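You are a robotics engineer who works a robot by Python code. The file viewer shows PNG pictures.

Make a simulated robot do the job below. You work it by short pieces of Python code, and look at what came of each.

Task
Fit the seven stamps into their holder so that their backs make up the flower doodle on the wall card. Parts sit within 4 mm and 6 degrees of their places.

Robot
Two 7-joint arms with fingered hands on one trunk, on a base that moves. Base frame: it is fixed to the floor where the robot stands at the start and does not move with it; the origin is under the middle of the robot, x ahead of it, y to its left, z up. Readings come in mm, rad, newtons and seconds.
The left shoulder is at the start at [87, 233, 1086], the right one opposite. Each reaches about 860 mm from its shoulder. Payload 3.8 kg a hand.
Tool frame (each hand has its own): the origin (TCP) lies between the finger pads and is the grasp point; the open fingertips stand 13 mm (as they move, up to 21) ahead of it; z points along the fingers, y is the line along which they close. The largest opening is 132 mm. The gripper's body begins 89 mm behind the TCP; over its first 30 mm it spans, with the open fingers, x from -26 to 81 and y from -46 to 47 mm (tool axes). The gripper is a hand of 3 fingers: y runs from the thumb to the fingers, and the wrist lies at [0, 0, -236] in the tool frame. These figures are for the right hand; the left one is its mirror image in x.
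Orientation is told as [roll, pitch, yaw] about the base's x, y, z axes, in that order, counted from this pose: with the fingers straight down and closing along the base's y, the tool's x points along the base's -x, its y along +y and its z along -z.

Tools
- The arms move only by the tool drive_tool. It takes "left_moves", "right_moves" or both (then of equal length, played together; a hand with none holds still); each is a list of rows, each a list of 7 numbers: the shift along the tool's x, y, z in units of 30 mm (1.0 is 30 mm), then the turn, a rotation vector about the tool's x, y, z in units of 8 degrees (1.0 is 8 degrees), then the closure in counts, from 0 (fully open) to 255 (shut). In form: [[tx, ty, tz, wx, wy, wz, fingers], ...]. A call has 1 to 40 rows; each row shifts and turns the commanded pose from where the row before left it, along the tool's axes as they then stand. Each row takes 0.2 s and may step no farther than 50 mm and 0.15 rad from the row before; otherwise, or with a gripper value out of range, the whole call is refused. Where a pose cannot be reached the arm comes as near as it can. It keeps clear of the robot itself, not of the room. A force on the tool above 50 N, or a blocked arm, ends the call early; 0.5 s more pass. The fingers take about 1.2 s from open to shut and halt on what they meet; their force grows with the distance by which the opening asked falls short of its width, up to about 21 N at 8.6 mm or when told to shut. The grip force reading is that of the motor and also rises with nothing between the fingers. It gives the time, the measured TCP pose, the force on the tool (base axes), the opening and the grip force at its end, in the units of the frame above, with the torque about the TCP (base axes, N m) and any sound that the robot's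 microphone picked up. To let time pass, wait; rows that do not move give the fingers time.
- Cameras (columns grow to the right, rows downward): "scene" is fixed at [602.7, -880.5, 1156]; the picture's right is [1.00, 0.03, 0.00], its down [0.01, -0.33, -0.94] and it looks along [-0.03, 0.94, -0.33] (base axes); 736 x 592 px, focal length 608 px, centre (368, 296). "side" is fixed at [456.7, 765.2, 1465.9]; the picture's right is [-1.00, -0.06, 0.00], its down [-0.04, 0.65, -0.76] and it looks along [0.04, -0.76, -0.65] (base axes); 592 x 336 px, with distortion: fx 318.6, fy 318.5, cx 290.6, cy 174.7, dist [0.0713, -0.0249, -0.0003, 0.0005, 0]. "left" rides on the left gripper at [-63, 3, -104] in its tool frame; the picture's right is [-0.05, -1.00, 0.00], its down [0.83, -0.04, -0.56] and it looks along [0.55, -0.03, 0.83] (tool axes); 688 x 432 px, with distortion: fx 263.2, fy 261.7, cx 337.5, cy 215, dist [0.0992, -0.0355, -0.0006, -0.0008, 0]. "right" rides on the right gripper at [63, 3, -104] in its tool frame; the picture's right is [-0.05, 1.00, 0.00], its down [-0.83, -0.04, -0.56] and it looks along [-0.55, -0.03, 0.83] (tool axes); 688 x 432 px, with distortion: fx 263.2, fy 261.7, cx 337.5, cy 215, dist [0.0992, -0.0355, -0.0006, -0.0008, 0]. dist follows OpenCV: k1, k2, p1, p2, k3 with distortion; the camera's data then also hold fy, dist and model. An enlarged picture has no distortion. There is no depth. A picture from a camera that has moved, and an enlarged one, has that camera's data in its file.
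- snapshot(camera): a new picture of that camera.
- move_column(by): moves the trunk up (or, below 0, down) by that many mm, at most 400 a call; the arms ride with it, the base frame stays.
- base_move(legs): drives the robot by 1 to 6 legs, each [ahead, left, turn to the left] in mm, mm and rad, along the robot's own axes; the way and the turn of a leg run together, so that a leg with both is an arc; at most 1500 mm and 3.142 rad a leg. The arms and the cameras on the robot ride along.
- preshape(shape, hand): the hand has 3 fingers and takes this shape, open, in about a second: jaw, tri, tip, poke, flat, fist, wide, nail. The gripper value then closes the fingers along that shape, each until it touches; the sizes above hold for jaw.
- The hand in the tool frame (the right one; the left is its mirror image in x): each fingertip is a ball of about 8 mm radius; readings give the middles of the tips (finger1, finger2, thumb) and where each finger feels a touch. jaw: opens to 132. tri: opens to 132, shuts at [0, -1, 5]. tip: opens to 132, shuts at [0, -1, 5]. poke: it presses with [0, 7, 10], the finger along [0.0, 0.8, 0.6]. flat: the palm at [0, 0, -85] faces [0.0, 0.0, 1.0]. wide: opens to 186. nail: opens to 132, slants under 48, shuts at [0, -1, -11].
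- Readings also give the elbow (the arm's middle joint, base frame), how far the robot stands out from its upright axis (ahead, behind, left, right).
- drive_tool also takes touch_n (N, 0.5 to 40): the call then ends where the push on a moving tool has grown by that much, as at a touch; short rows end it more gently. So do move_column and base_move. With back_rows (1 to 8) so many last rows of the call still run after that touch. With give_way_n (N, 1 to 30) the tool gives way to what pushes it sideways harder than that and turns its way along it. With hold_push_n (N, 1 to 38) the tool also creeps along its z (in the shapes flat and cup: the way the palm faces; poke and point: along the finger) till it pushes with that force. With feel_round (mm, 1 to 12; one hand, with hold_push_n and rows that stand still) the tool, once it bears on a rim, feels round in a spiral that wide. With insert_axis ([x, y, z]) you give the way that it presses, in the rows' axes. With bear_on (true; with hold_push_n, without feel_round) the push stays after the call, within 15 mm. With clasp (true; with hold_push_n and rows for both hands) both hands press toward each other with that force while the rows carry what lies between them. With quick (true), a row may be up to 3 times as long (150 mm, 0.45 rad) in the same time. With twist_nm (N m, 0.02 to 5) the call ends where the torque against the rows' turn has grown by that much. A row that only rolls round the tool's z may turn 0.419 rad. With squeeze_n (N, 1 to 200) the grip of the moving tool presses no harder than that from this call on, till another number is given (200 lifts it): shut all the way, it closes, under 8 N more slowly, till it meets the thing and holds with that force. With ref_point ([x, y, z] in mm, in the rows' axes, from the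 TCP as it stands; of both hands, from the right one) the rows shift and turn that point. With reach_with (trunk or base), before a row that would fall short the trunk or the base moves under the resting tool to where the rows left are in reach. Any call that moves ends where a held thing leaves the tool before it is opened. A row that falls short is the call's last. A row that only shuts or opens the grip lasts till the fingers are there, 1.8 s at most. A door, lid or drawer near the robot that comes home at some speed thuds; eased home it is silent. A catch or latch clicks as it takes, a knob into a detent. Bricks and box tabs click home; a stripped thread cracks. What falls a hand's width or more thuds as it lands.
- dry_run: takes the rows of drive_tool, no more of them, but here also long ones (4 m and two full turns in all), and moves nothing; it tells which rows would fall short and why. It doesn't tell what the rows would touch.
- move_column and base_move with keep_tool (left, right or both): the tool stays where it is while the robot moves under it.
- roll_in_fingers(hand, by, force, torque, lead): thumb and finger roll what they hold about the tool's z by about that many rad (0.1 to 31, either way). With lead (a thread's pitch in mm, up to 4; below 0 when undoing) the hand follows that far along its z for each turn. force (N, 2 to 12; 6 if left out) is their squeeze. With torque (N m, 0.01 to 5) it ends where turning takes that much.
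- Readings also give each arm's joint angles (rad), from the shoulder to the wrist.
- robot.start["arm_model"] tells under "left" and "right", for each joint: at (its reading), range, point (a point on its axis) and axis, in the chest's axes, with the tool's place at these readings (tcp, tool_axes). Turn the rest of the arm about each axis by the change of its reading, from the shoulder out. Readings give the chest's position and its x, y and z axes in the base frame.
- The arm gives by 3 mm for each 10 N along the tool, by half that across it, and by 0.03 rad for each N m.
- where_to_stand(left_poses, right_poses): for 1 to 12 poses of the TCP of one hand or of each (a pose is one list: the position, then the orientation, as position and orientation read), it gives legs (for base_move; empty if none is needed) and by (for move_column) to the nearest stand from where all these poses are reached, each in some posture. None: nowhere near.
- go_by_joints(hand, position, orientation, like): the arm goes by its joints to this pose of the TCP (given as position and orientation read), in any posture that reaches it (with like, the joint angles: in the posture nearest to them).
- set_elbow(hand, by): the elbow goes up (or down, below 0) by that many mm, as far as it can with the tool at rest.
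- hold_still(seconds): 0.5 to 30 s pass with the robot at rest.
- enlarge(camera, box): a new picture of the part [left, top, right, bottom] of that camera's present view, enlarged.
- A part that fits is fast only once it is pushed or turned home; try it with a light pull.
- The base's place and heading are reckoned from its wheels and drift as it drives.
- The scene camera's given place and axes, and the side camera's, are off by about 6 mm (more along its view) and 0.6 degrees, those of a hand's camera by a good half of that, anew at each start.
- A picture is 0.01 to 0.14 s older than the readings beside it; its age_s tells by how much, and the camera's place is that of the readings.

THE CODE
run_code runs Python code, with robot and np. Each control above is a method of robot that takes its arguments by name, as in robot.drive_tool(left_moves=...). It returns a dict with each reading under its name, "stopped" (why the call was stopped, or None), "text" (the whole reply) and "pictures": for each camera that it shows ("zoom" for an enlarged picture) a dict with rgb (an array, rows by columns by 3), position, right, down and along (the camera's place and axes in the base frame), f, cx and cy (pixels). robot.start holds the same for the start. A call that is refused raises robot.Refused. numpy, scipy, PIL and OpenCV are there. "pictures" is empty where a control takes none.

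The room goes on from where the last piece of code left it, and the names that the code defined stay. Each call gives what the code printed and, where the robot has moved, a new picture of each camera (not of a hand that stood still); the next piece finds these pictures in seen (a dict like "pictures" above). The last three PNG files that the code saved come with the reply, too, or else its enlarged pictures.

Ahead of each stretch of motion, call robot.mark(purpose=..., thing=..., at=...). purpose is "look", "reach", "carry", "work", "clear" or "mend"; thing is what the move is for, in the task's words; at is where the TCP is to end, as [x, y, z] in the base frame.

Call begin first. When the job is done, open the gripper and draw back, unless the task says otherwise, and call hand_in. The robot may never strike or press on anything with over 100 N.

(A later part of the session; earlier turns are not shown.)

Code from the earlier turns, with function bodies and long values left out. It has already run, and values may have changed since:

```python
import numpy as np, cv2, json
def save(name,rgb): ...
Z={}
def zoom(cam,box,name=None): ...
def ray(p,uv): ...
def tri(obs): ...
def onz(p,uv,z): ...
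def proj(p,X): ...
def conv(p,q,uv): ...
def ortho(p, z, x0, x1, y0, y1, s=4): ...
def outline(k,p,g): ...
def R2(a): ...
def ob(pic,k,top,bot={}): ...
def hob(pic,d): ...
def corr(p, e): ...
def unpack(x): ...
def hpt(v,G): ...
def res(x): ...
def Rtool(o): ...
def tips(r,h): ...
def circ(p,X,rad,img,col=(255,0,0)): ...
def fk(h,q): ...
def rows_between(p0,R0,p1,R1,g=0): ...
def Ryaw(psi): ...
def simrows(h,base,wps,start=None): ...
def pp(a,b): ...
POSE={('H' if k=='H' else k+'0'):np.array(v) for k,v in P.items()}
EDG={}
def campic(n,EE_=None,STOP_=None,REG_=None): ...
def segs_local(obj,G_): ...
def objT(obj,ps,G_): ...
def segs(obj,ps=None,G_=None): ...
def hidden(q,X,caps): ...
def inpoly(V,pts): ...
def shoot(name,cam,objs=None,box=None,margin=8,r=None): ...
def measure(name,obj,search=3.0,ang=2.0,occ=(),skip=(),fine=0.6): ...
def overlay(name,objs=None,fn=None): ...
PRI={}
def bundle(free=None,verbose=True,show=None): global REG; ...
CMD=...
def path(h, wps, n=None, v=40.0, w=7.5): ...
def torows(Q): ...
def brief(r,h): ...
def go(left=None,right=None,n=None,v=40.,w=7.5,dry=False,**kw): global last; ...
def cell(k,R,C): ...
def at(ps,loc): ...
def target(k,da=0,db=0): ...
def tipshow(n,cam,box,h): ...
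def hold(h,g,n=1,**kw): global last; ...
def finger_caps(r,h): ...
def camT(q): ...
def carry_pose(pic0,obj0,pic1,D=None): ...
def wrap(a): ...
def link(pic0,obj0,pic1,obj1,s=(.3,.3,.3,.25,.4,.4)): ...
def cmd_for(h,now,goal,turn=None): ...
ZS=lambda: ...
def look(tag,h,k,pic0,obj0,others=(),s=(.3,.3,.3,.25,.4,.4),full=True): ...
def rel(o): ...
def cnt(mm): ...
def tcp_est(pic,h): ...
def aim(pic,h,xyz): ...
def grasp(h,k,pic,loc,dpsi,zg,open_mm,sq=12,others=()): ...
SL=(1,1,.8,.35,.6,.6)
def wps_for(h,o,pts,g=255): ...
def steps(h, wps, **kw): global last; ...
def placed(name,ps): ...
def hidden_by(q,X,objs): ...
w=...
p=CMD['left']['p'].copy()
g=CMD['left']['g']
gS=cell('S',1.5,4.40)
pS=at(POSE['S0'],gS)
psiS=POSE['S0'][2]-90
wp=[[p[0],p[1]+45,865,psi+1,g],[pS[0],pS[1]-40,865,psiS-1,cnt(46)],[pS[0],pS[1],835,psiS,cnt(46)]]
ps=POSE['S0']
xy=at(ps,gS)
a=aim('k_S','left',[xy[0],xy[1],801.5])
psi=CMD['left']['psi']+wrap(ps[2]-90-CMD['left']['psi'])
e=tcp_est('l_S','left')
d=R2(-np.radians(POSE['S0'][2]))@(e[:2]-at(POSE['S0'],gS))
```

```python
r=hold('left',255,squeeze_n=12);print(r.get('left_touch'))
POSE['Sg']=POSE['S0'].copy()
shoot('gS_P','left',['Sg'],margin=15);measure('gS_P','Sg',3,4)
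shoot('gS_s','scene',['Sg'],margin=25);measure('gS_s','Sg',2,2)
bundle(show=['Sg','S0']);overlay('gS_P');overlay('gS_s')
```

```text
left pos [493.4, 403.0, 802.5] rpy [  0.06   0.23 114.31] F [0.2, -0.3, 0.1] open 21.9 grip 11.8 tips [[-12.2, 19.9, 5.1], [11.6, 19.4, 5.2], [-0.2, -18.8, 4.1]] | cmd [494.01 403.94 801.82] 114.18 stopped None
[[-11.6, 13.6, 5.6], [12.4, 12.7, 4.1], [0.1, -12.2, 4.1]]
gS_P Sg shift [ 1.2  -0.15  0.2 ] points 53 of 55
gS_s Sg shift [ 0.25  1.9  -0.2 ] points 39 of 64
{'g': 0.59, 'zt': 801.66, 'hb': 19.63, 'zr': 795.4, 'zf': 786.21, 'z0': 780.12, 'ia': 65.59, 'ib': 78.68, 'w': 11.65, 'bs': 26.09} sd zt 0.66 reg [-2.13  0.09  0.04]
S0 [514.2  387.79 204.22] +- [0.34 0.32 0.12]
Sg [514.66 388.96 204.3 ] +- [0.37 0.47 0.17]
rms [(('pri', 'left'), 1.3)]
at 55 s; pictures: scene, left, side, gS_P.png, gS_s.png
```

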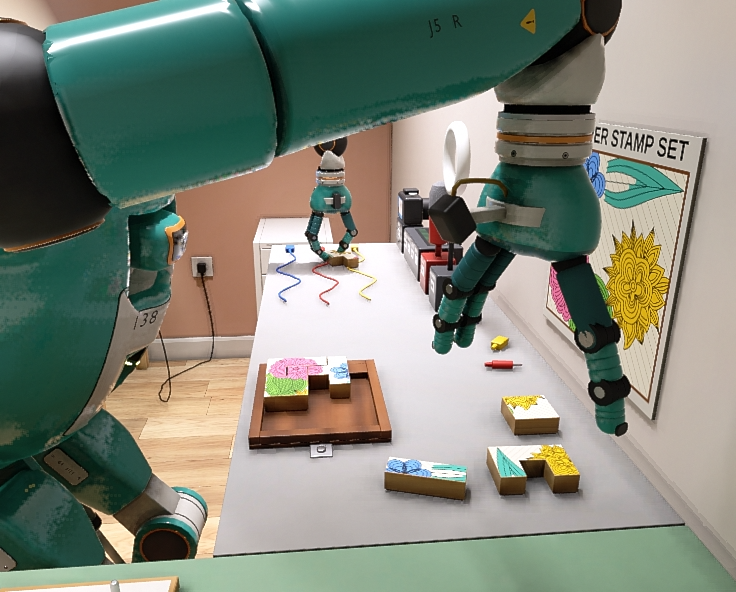

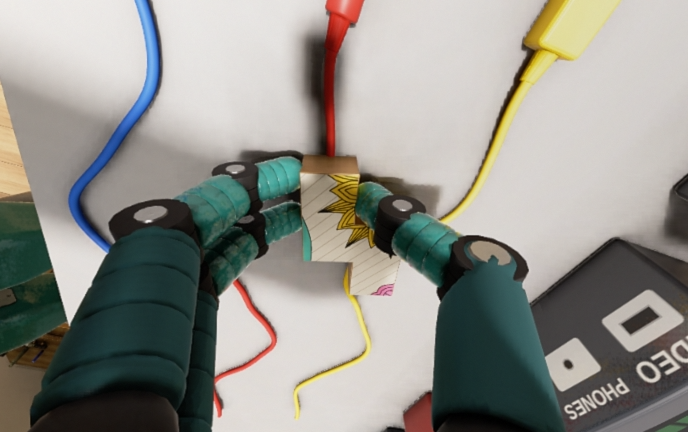

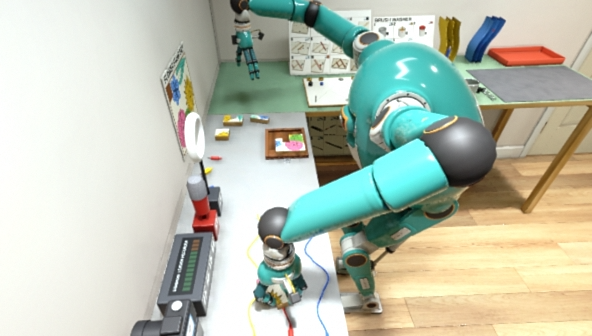

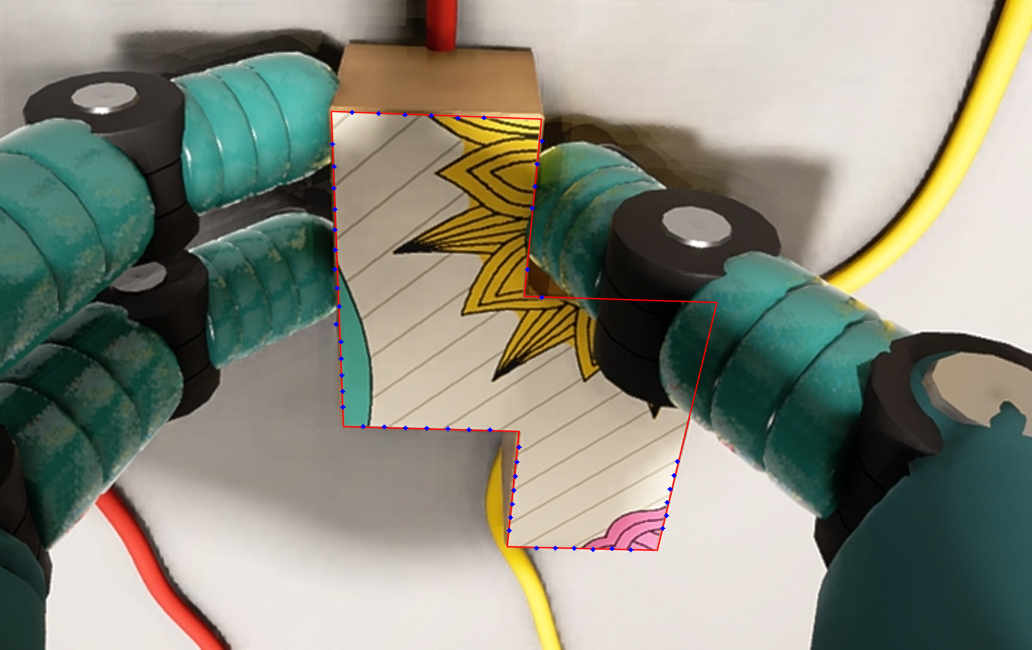

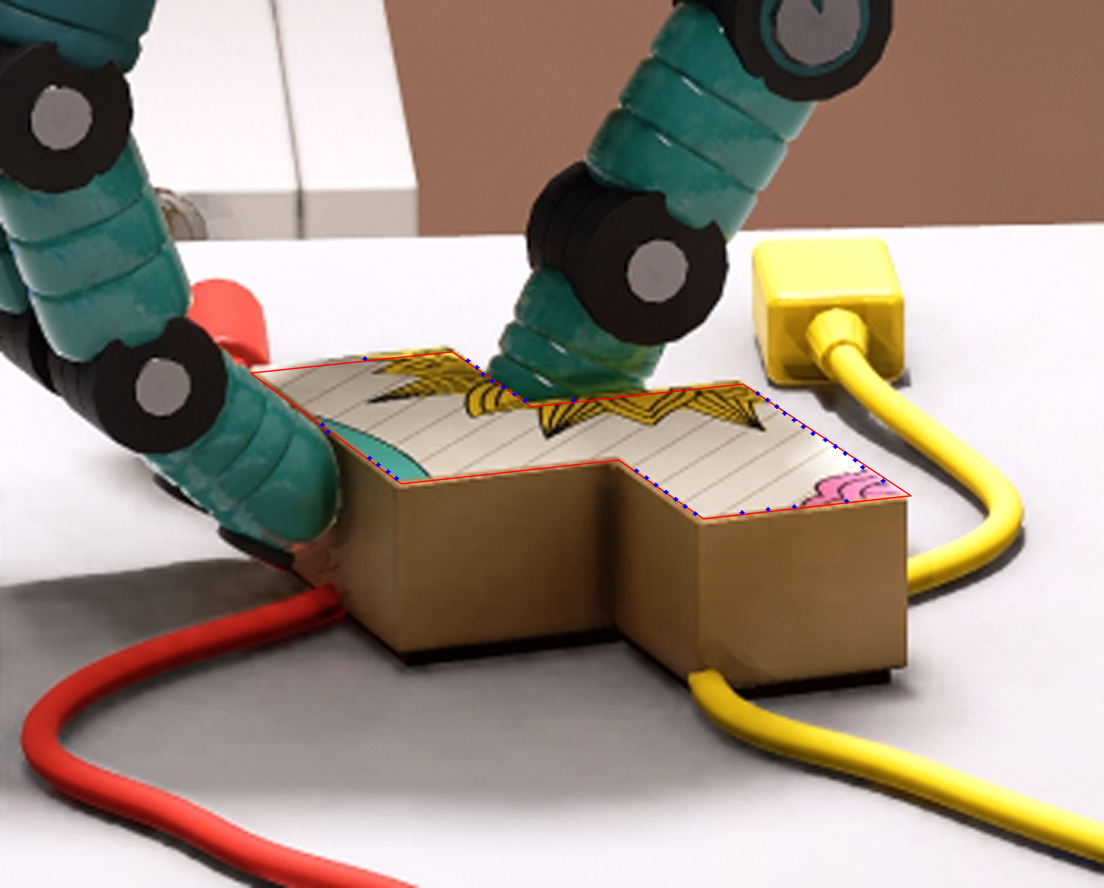

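```python
xy,psi=cmd_for('left',POSE['Sg'],target('S',0.4,-2.5),turn=-197);print(xy,psi)
robot.mark(purpose="carry",thing="Z-shaped stamp",at=[float(xy[0]),float(xy[1]),808])
p=CMD['left']['p'].copy();ps0=CMD['left']['psi']
r=go(left=[[p[0],p[1],836,ps0,255]],n=4)
shoot('m_S','left',box=[270,130,430,320]);link('gS_P','Sg','m_S','Sm',(1.5,1.5,1,1,3,3));measure('m_S','Sm',2,2)
shoot('m_s','scene',['Sm'],margin=25);measure('m_s','Sm',2,2)
bundle(['Sm']);print(carry_pose('gS_P','Sg','m_S'));overlay('m_S');overlay('m_s')
wp=[[p[0]+3,p[1]-40,862,ps0-12,255],[xy[0],xy[1]+25,862,psi+7,255],[xy[0],xy[1],835,psi,255]]
go(left=wp,dry=True)
```

```text
[ 554.66 -254.7 ] -83.28490336583835
left pos [493.2, 403.0, 837.1] rpy [  0.     0.17 114.31] F [0.0, -0.3, -1.4] open 21.9 grip 12.0 tips [[-12.2, 19.9, 5.1], [11.6, 19.4, 5.2], [-0.2, -18.8, 4.1]] | cmd [494.01 403.94 836.  ] 114.18 stopped None
m_S Sm shift [-0.2   0.25 -0.  ] points 50 of 56
m_s Sm shift [ 0.4  0.1 -1.4] points 53 of 66
Sm [ 514.37  387.61 -155.75  838.24   -0.44   -0.18] +- [0.08 0.12 0.15 0.07 0.18 0.19]
rms []
[ 514.43  387.45 -155.71  838.06    0.04    0.03]
28 every row is in reach
left fingertips at the last pose, as now bent (base frame): [[575.0, -265.0, 830.0], [572.0, -241.0, 830.0], [536.0, -257.0, 831.0]]
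at 56 s; pictures: scene, left, side, m_S.png, m_s.png
```

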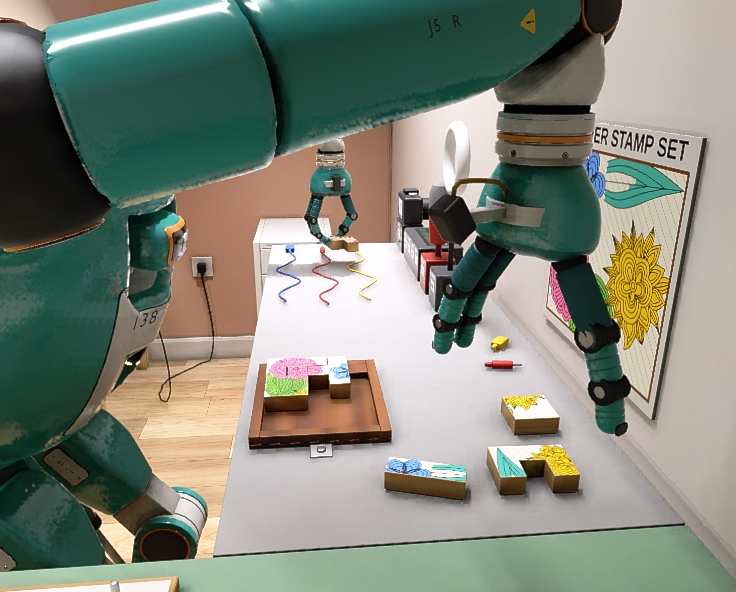

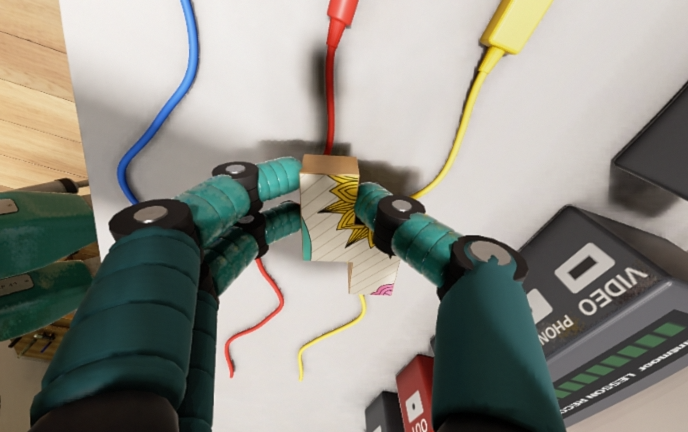

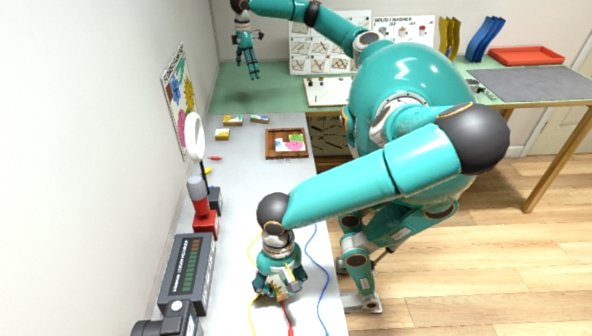

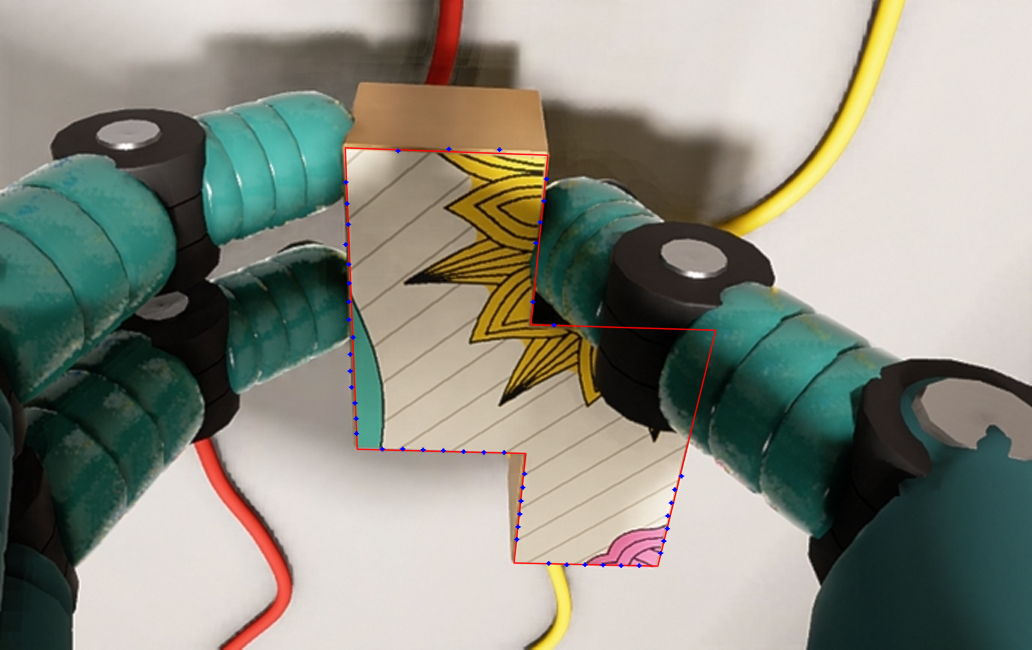

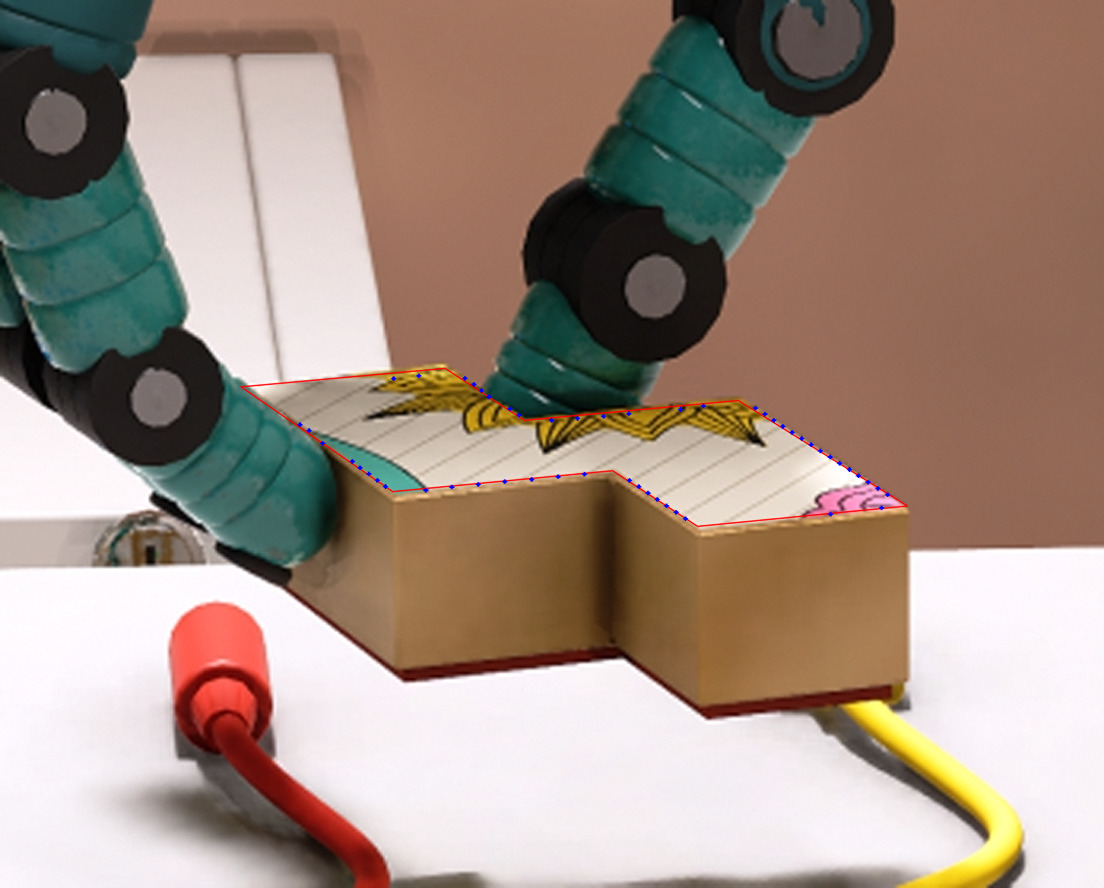

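```python
for k in [('m_S','Sm'),('m_s','Sm'),('gS_s','Sg')]: EDG.pop(k)
PRI.pop('Sm')
r=go(left=wp)
o,pic=look('h','left','S','gS_P','Sg',others=['L3','T1','P1'],s=(1.5,1.5,1,1,2,2))
```

```text
left pos [554.4, -254.0, 833.8] rpy [ -0.11  -0.29 -83.08] F [-0.3, -0.2, -0.4] open 21.9 grip 11.5 tips [[-12.2, 19.9, 5.1], [11.6, 19.4, 5.2], [-0.2, -18.8, 4.1]] | cmd [ 554.66 -254.7   835.  ] -83.28 stopped None
hS_H H shift [-0.55  0.8  -0.  ] points 169 of 200
hS_P H shift [-0.7  1.1 -0. ] points 64 of 72
hS_P Sh shift [ 0.1  -0.35 -0.2 ] points 45 of 53
hS_S Sh shift [ 0.4   0.25 -0.1 ] points 33 of 41
hS_S H shift [-0.1   0.05  0.  ] points 237 of 251
hS_H L3 shift [-0.6   1.35  0.2 ] points 20 of 22
hS_P L3 shift [-0.75  1.5  -0.  ] points 21 of 22
hS_H T1 shift [-0.45  1.35  0.6 ] points 29 of 29
hS_P T1 shift [-0.6  1.5  0.6] points 29 of 29
hS_H P1 shift [-0.9  0.9 -0.2] points 18 of 18
hS_P P1 shift [-0.9   1.05 -0.  ] points 18 of 18
{'g': 0.59, 'zt': 801.66, 'hb': 19.62, 'zr': 795.41, 'zf': 786.23, 'z0': 780.11, 'ia': 65.61, 'ib': 78.68, 'w': 11.64, 'bs': 26.11} sd zt 0.66 reg [-2.22  0.02  0.05]
H [ 524.3  -220.29    6.86] +- [0.22 0.2  0.04]
T1 [ 539.12 -179.37    7.17] +- [0.21 0.21 0.09]
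L3 [ 484.41 -165.72    7.22] +- [0.21 0.22 0.15]
P1 [ 487.64 -216.25    7.04] +- [0.23 0.23 0.15]
Sh [ 538.05 -233.99    6.78  834.38   -1.14   -0.31] +- [0.24 0.32 0.14 0.7  0.27 0.63]
rms [(('pri', 'left'), 1.2)]
Sh off its place: up -0.98 left -2.24 turn -0.07 height 26.60 tilt -1.14 -0.31
L3 off its place: up -0.59 left 0.44 turn 0.37 
T1 off its place: up 0.10 left -0.14 turn 0.32 
P1 off its place: up 0.49 left 0.59 turn 0.19
at 62 s; pictures: scene, left, side, hS_P.png, hS_S.png
```

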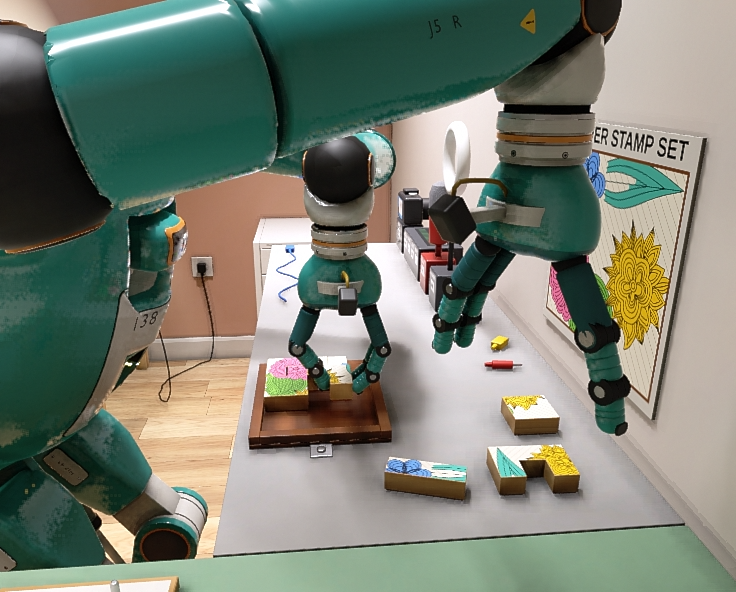

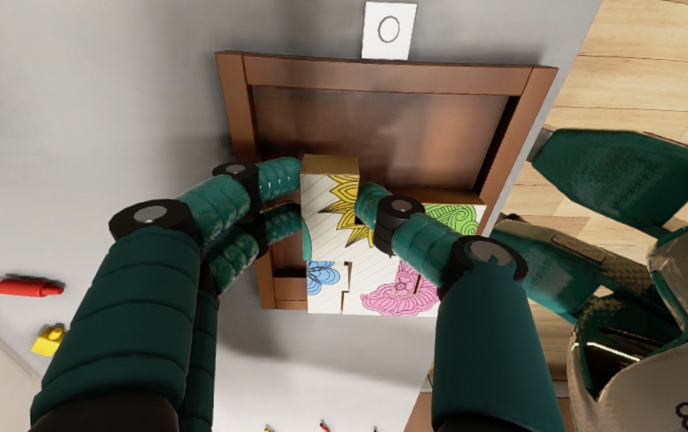

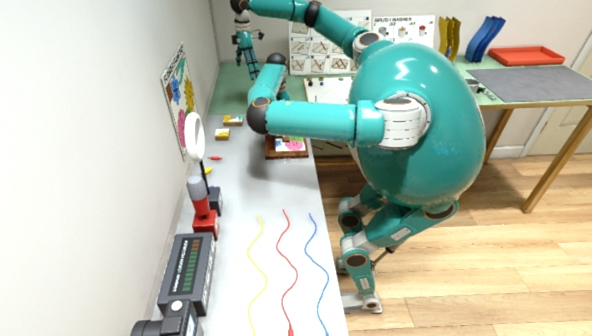

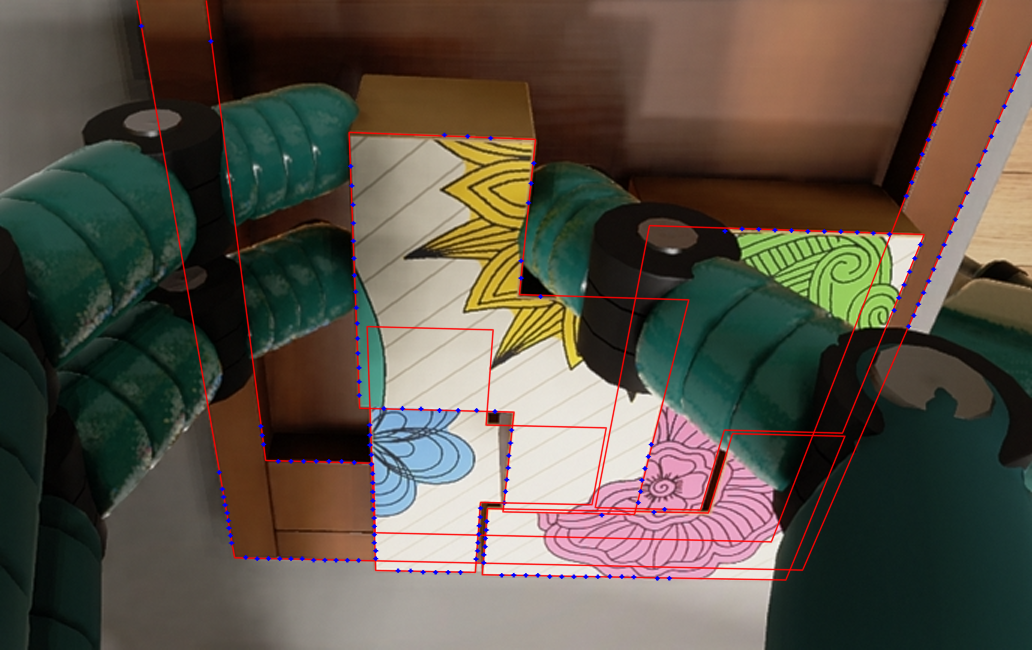

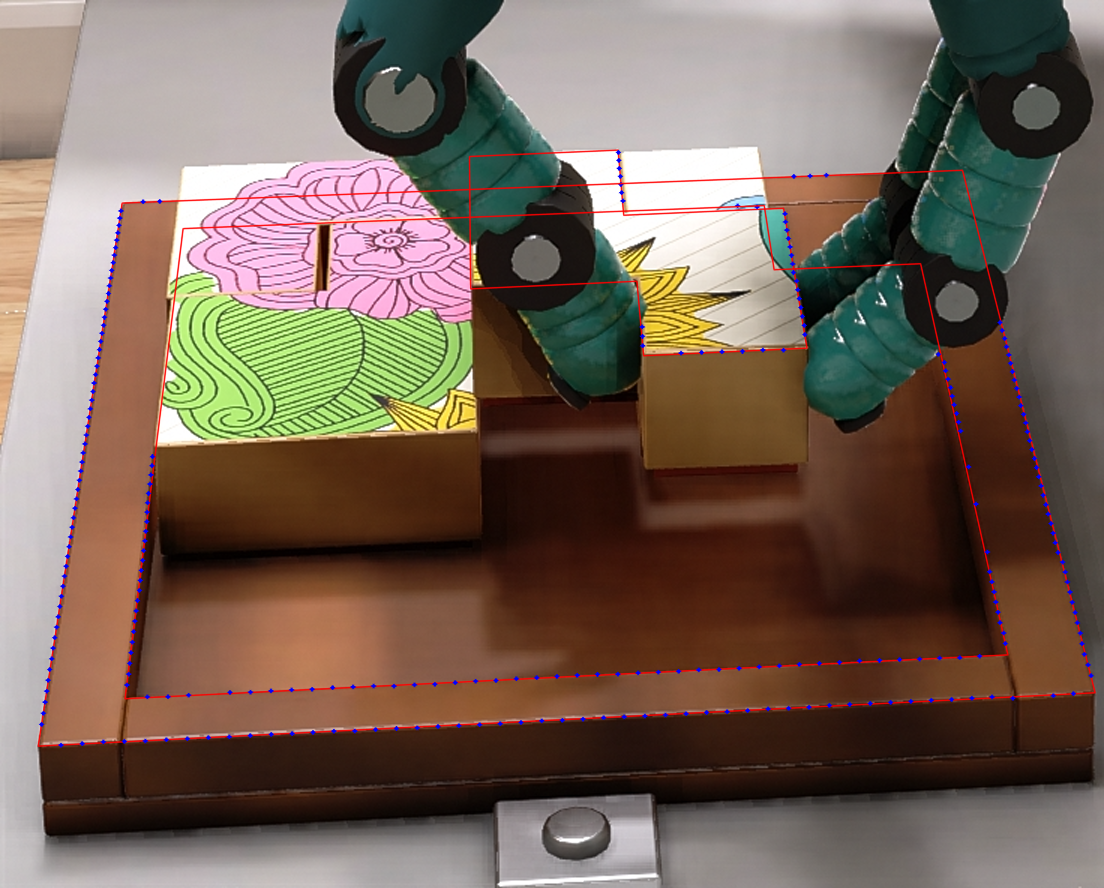

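```python
w=wps_for('left','Sh',[(0.3,-2.1,25,.2),(0.6,-2,22.5,.3)])
r=steps('left',w)
o,pic=look('i','left','S','hS_P','Sh',others=['L3','T1','P1'],s=SL)
```

```text
left pos [555.3, -256.4, 831.0] rpy [ -0.11  -0.29 -83.08] F [0.1, -0.7, -0.9] open 21.9 grip 11.6 tips [[-12.2, 19.9, 5.1], [11.6, 19.4, 5.2], [-0.2, -18.8, 4.1]] | cmd [ 556.34 -254.16  830.9 ] -82.91 stopped None
mean None touch [[-12.2, 13.0, 5.2], [11.6, 12.6, 4.5], [-0.3, -12.2, 4.6]]
iS_H H shift [ 0.95 -0.25 -0.  ] points 153 of 196
iS_P H shift [ 0.95  0.35 -0.2 ] points 60 of 69
iS_P Si shift [-0.05  0.25 -0.2 ] points 55 of 58
iS_S Si shift [-1.1  -0.65  0.3 ] points 37 of 45
iS_S H shift [-0.1   0.05  0.  ] points 235 of 246
iS_H L3 shift [ 1.2 -0.   1. ] points 24 of 34
iS_P L3 shift [ 1.05  0.3  -0.4 ] points 30 of 34
iS_H T1 shift [1.2  0.45 0.4 ] points 31 of 31
iS_P T1 shift [1.2  0.45 0.2 ] points 31 of 31
iS_H P1 shift [ 0.75 -0.15  0.2 ] points 18 of 18
iS_P P1 shift [ 0.6 -0.   0.4] points 18 of 18
{'g': 0.59, 'zt': 801.65, 'hb': 19.63, 'zr': 795.41, 'zf': 786.24, 'z0': 780.11, 'ia': 65.62, 'ib': 78.69, 'w': 11.64, 'bs': 26.12} sd zt 0.66 reg [-2.21 -0.01  0.06]
H [ 524.38 -220.36    6.86] +- [0.21 0.19 0.04]
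T1 [ 539.22 -179.44    7.19] +- [0.19 0.2  0.09]
L3 [ 484.49 -165.81    7.23] +- [0.2  0.2  0.14]
P1 [ 487.71 -216.31    7.02] +- [0.22 0.21 0.14]
Si [ 539.58 -233.84    6.83  830.83   -0.97    0.06] +- [0.23 0.28 0.15 0.69 0.21 0.42]
rms [(('pri', 'left'), 1.2)]
Si off its place: up 0.48 left -2.20 turn -0.03 height 23.05 tilt -0.97 0.06
L3 off its place: up -0.59 left 0.42 turn 0.37 
T1 off its place: up 0.12 left -0.14 turn 0.33 
P1 off its place: up 0.47 left 0.60 turn 0.16
at 63 s; pictures: scene, left, side, iS_P.png, iS_S.png
```

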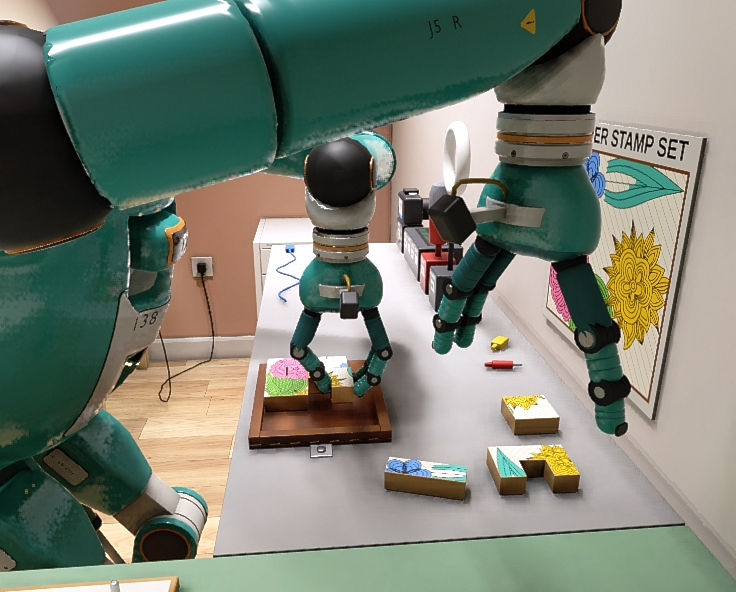

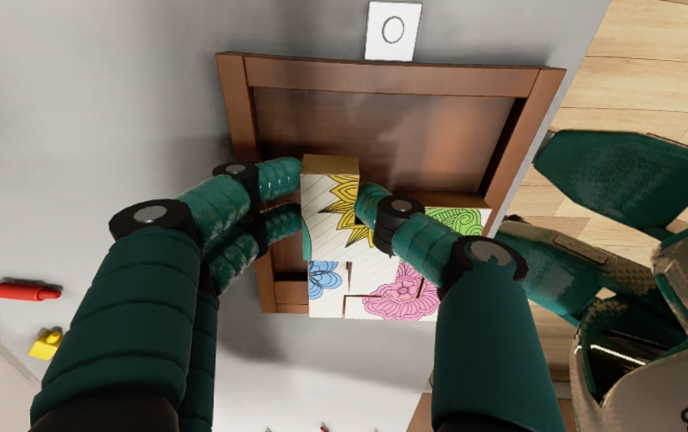

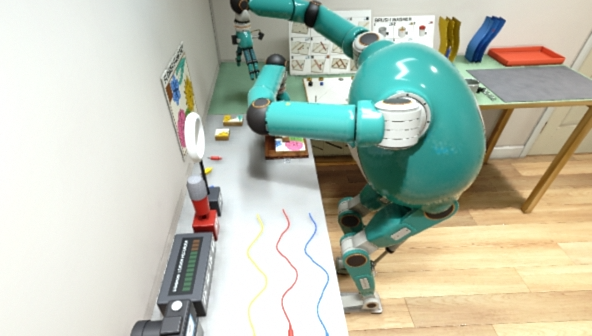

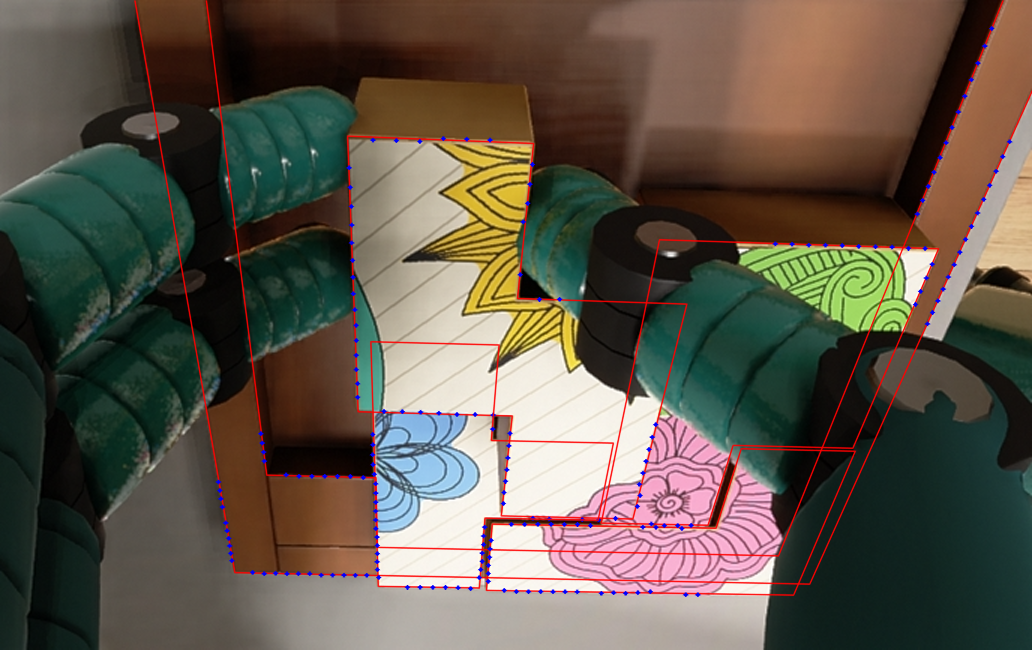

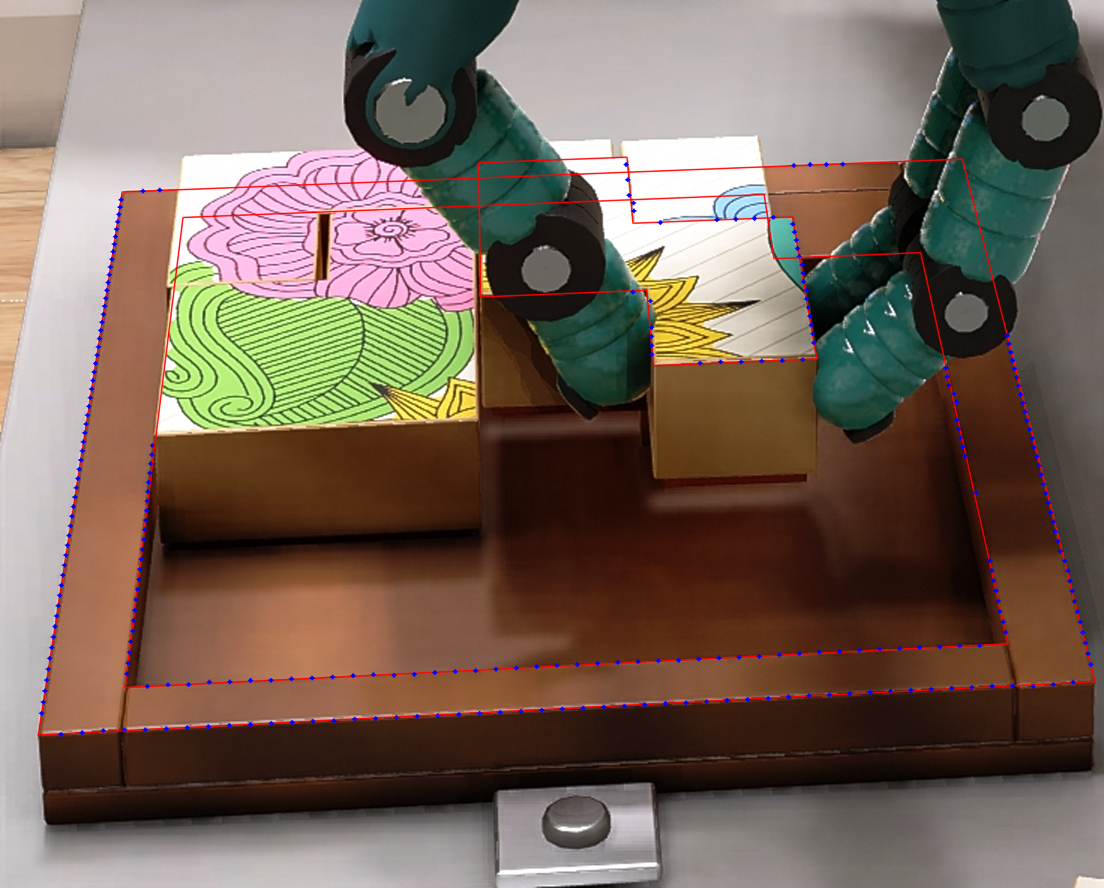

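```python
w=wps_for('left','Si',[(0.48,-2.1,20.5,0),(0.48,-2,17.5,0),(0.45,-1.6,13.5,0),(0.35,-1,9,0),(0.2,-.3,5,0),(0.1,0.1,2.5,0),(0.1,0.2,1,0),(0.1,0.2,0,0)])
r=steps('left',w,touch_n=3.5)
o,pic=look('j','left','S','iS_P','Si',others=['L3','T1','P1'],s=SL)
```

```text
left pos [556.2, -251.4, 807.6] rpy [ -0.11  -0.29 -83.08] F [0.4, 1.2, 0.3] open 22.0 grip 11.7 tips [[-12.2, 19.9, 5.1], [12.0, 18.6, 4.4], [-0.2, -18.8, 4.1]] | cmd [ 555.68 -251.82  807.85] -82.88 stopped None
mean None touch [[-13.0, 12.9, 5.1], [12.5, 13.1, 4.7], [0.0, -12.1, 3.9]]
jS_H H shift [ 0.8 -0.4 -0.2] points 133 of 205
jS_P H shift [-1.45 -1.75 -0.  ] points 40 of 47
jS_P Sj shift [-0.2  0.1  0.2] points 31 of 33
jS_S Sj shift [0.85 1.9  0.1 ] points 29 of 37
jS_S H shift [-0.1   0.05  0.  ] points 228 of 231
jS_H L3 shift [-0.6 -1.5 -0. ] points 16 of 30
jS_P L3 shift [ 1.5 -1.5  0.2] points 13 of 13
jS_H T1 shift [-0.  -1.5 -0. ] points 60 of 70
jS_P T1 shift [-0.15 -1.35 -0.  ] points 54 of 56
jS_H P1 shift [ 0.9 -0.6 -0.6] points 28 of 31
jS_P P1 shift [ 0.9  -0.45 -0.4 ] points 27 of 31
{'g': 0.58, 'zt': 801.66, 'hb': 19.62, 'zr': 795.41, 'zf': 786.22, 'z0': 780.12, 'ia': 65.61, 'ib': 78.7, 'w': 11.64, 'bs': 26.1} sd zt 0.66 reg [-2.23  0.01  0.06]
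H [ 524.3  -220.44    6.85] +- [0.2  0.18 0.04]
T1 [ 539.16 -179.41    7.18] +- [0.19 0.19 0.08]
L3 [ 484.4  -165.81    7.25] +- [0.19 0.2  0.14]
P1 [ 487.77 -216.27    6.59] +- [0.21 0.2  0.14]
Sj [ 539.21 -229.86    6.85  807.56   -0.75    0.03] +- [0.22 0.3  0.2  0.7  0.3  0.63]
rms [(('jS_P', 'H'), 1.1), (('pri', 'left'), 1.2), (('pri', 'left(np.float64(565.3), np.float64(-313.0), np.float64(910.0))'), 1.3)]
Sj off its place: up 0.68 left 1.87 turn -0.00 height -0.20 tilt -0.75 0.03
L3 off its place: up -0.60 left 0.50 turn 0.40 
T1 off its place: up 0.15 left -0.04 turn 0.33 
P1 off its place: up 0.63 left 0.70 turn -0.26
at 65 s; pictures: scene, left, side, jS_P.png, jS_S.png
```

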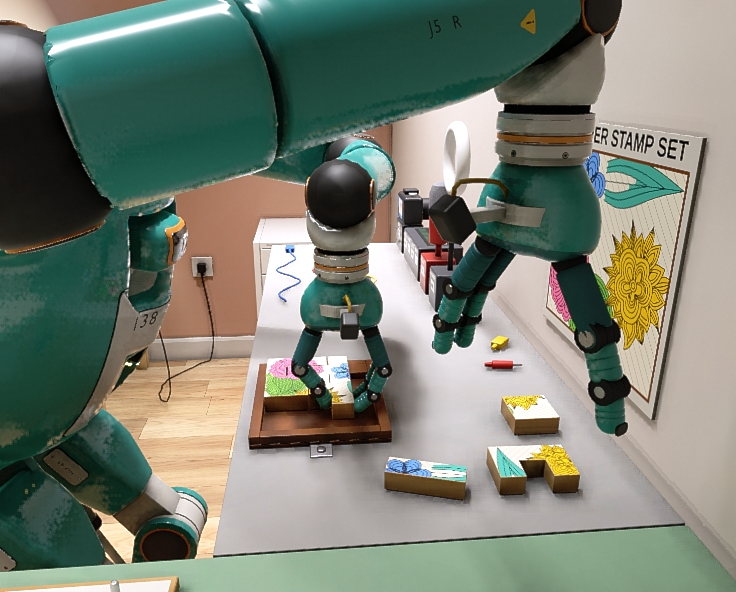

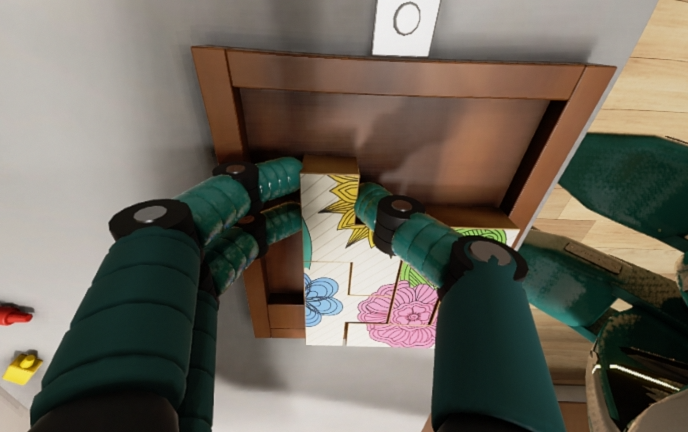

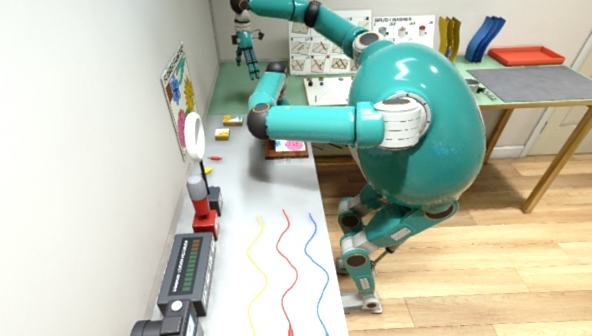

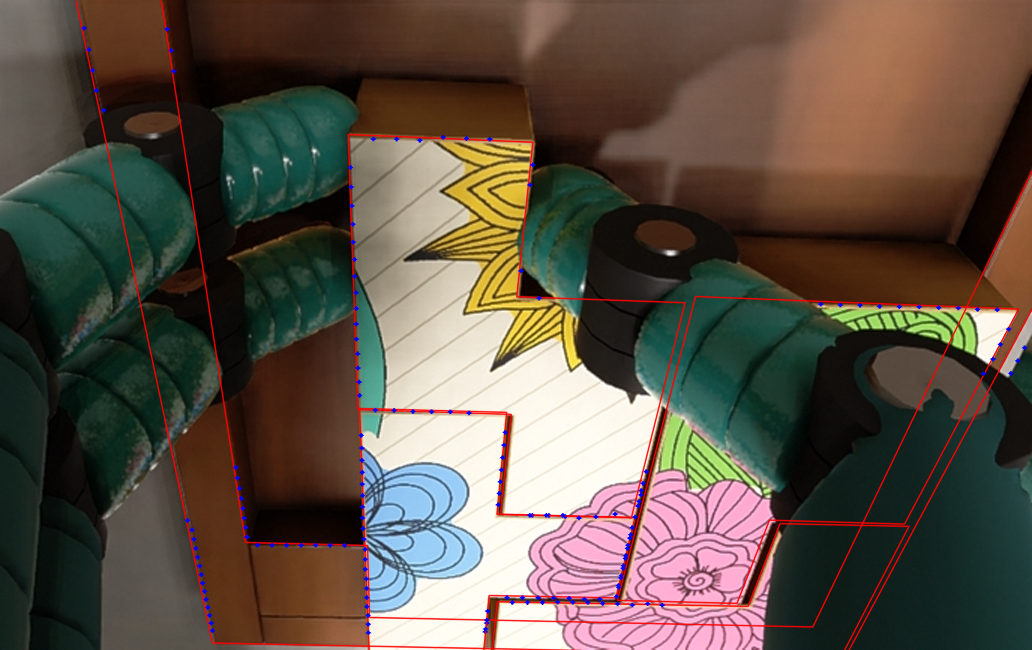

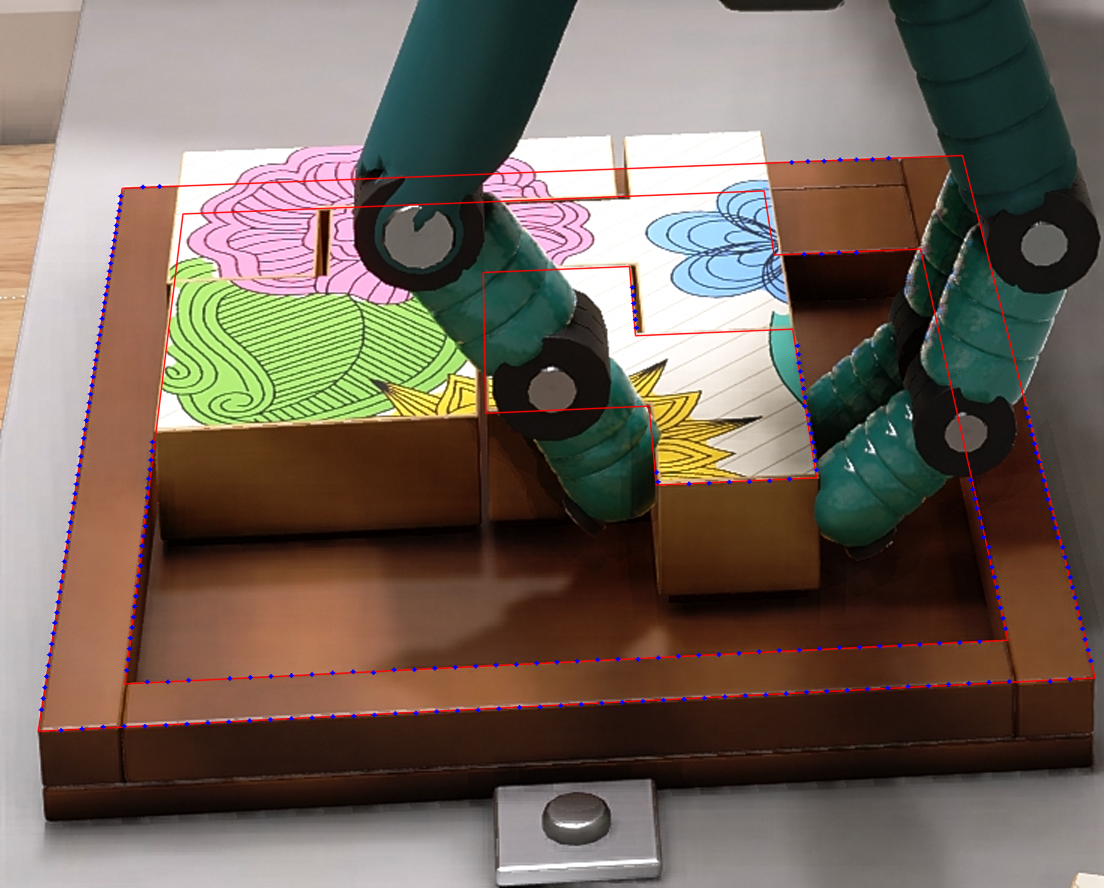

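```python
for k in [k for k in EDG if k[0] in('jS_H','jS_P') and k[1]!='Sj']: EDG.pop(k)
placed('T2',target('T',.6,.7));placed('L4',POSE['L3']);placed('P2',POSE['P1'])
al=['Sj','T2','L4','P2']
shoot('jS_H2','left',box=[180,30,630,360])
measure('jS_H2','H',1.5,.6,occ=al);measure('jS_P','H',1.5,.6,occ=al)
for x in al[1:]: measure('jS_S',x,1,1,fine=.45)
bundle(verbose=False)
for x in al[1:]: measure('jS_P',x,.8,.6,fine=.4);measure('jS_H2',x,.8,.6,fine=.4)
measure('jS_P','Sj',.8,.6,fine=.4)
bundle(show=['H']);[rel(x) for x in al];overlay('jS_H2');overlay('jS_P');overlay('jS_S')
```

```text
jS_H2 H shift [-0.15  0.75  0.2 ] points 156 of 203
jS_P H shift [-0.45  0.3   0.2 ] points 43 of 46
jS_S T2 shift [ 0.2  -0.55  0.2 ] points 50 of 55
jS_S L4 shift [-0.1   0.65 -0.2 ] points 43 of 49
jS_S P2 shift [-0.1 -0.1  0.6] points 41 of 46
jS_P T2 shift [-0.05  0.25  0.  ] points 54 of 57
jS_H2 T2 shift [ 0.1  -0.65  0.  ] points 55 of 70
jS_P L4 shift [ 0.1 -0.8  0.6] points 11 of 14
jS_H2 L4 shift [ 0.1 -0.8  0.6] points 18 of 30
jS_P P2 shift [-0.05 -0.05 -0.4 ] points 30 of 33
jS_H2 P2 shift [ 0.1  -0.05 -0.2 ] points 31 of 33
jS_P Sj shift [-0.05 -0.2   0.  ] points 48 of 52
{'g': 0.58, 'zt': 801.65, 'hb': 19.63, 'zr': 795.4, 'zf': 786.22, 'z0': 780.09, 'ia': 65.63, 'ib': 78.7, 'w': 11.63, 'bs': 26.13} sd zt 0.66 reg [-2.27  0.03  0.06]
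H [ 524.3  -220.29    6.86] +- [0.2  0.18 0.04]
rms [(('pri', 'left'), 1.2), (('pri', 'left(np.float64(565.3), np.float64(-313.0), np.float64(910.0))'), 1.3)]
Sj off its place: up 0.78 left 0.62 turn 0.08 height 0.41 tilt -0.79 0.25
T2 off its place: up 0.70 left 0.20 turn 0.16 
L4 off its place: up -0.55 left 0.63 turn -0.12 
P2 off its place: up 0.46 left 0.62 turn 0.13
at 65 s; pictures: jS_H2.png, jS_P.png, jS_S.png
```

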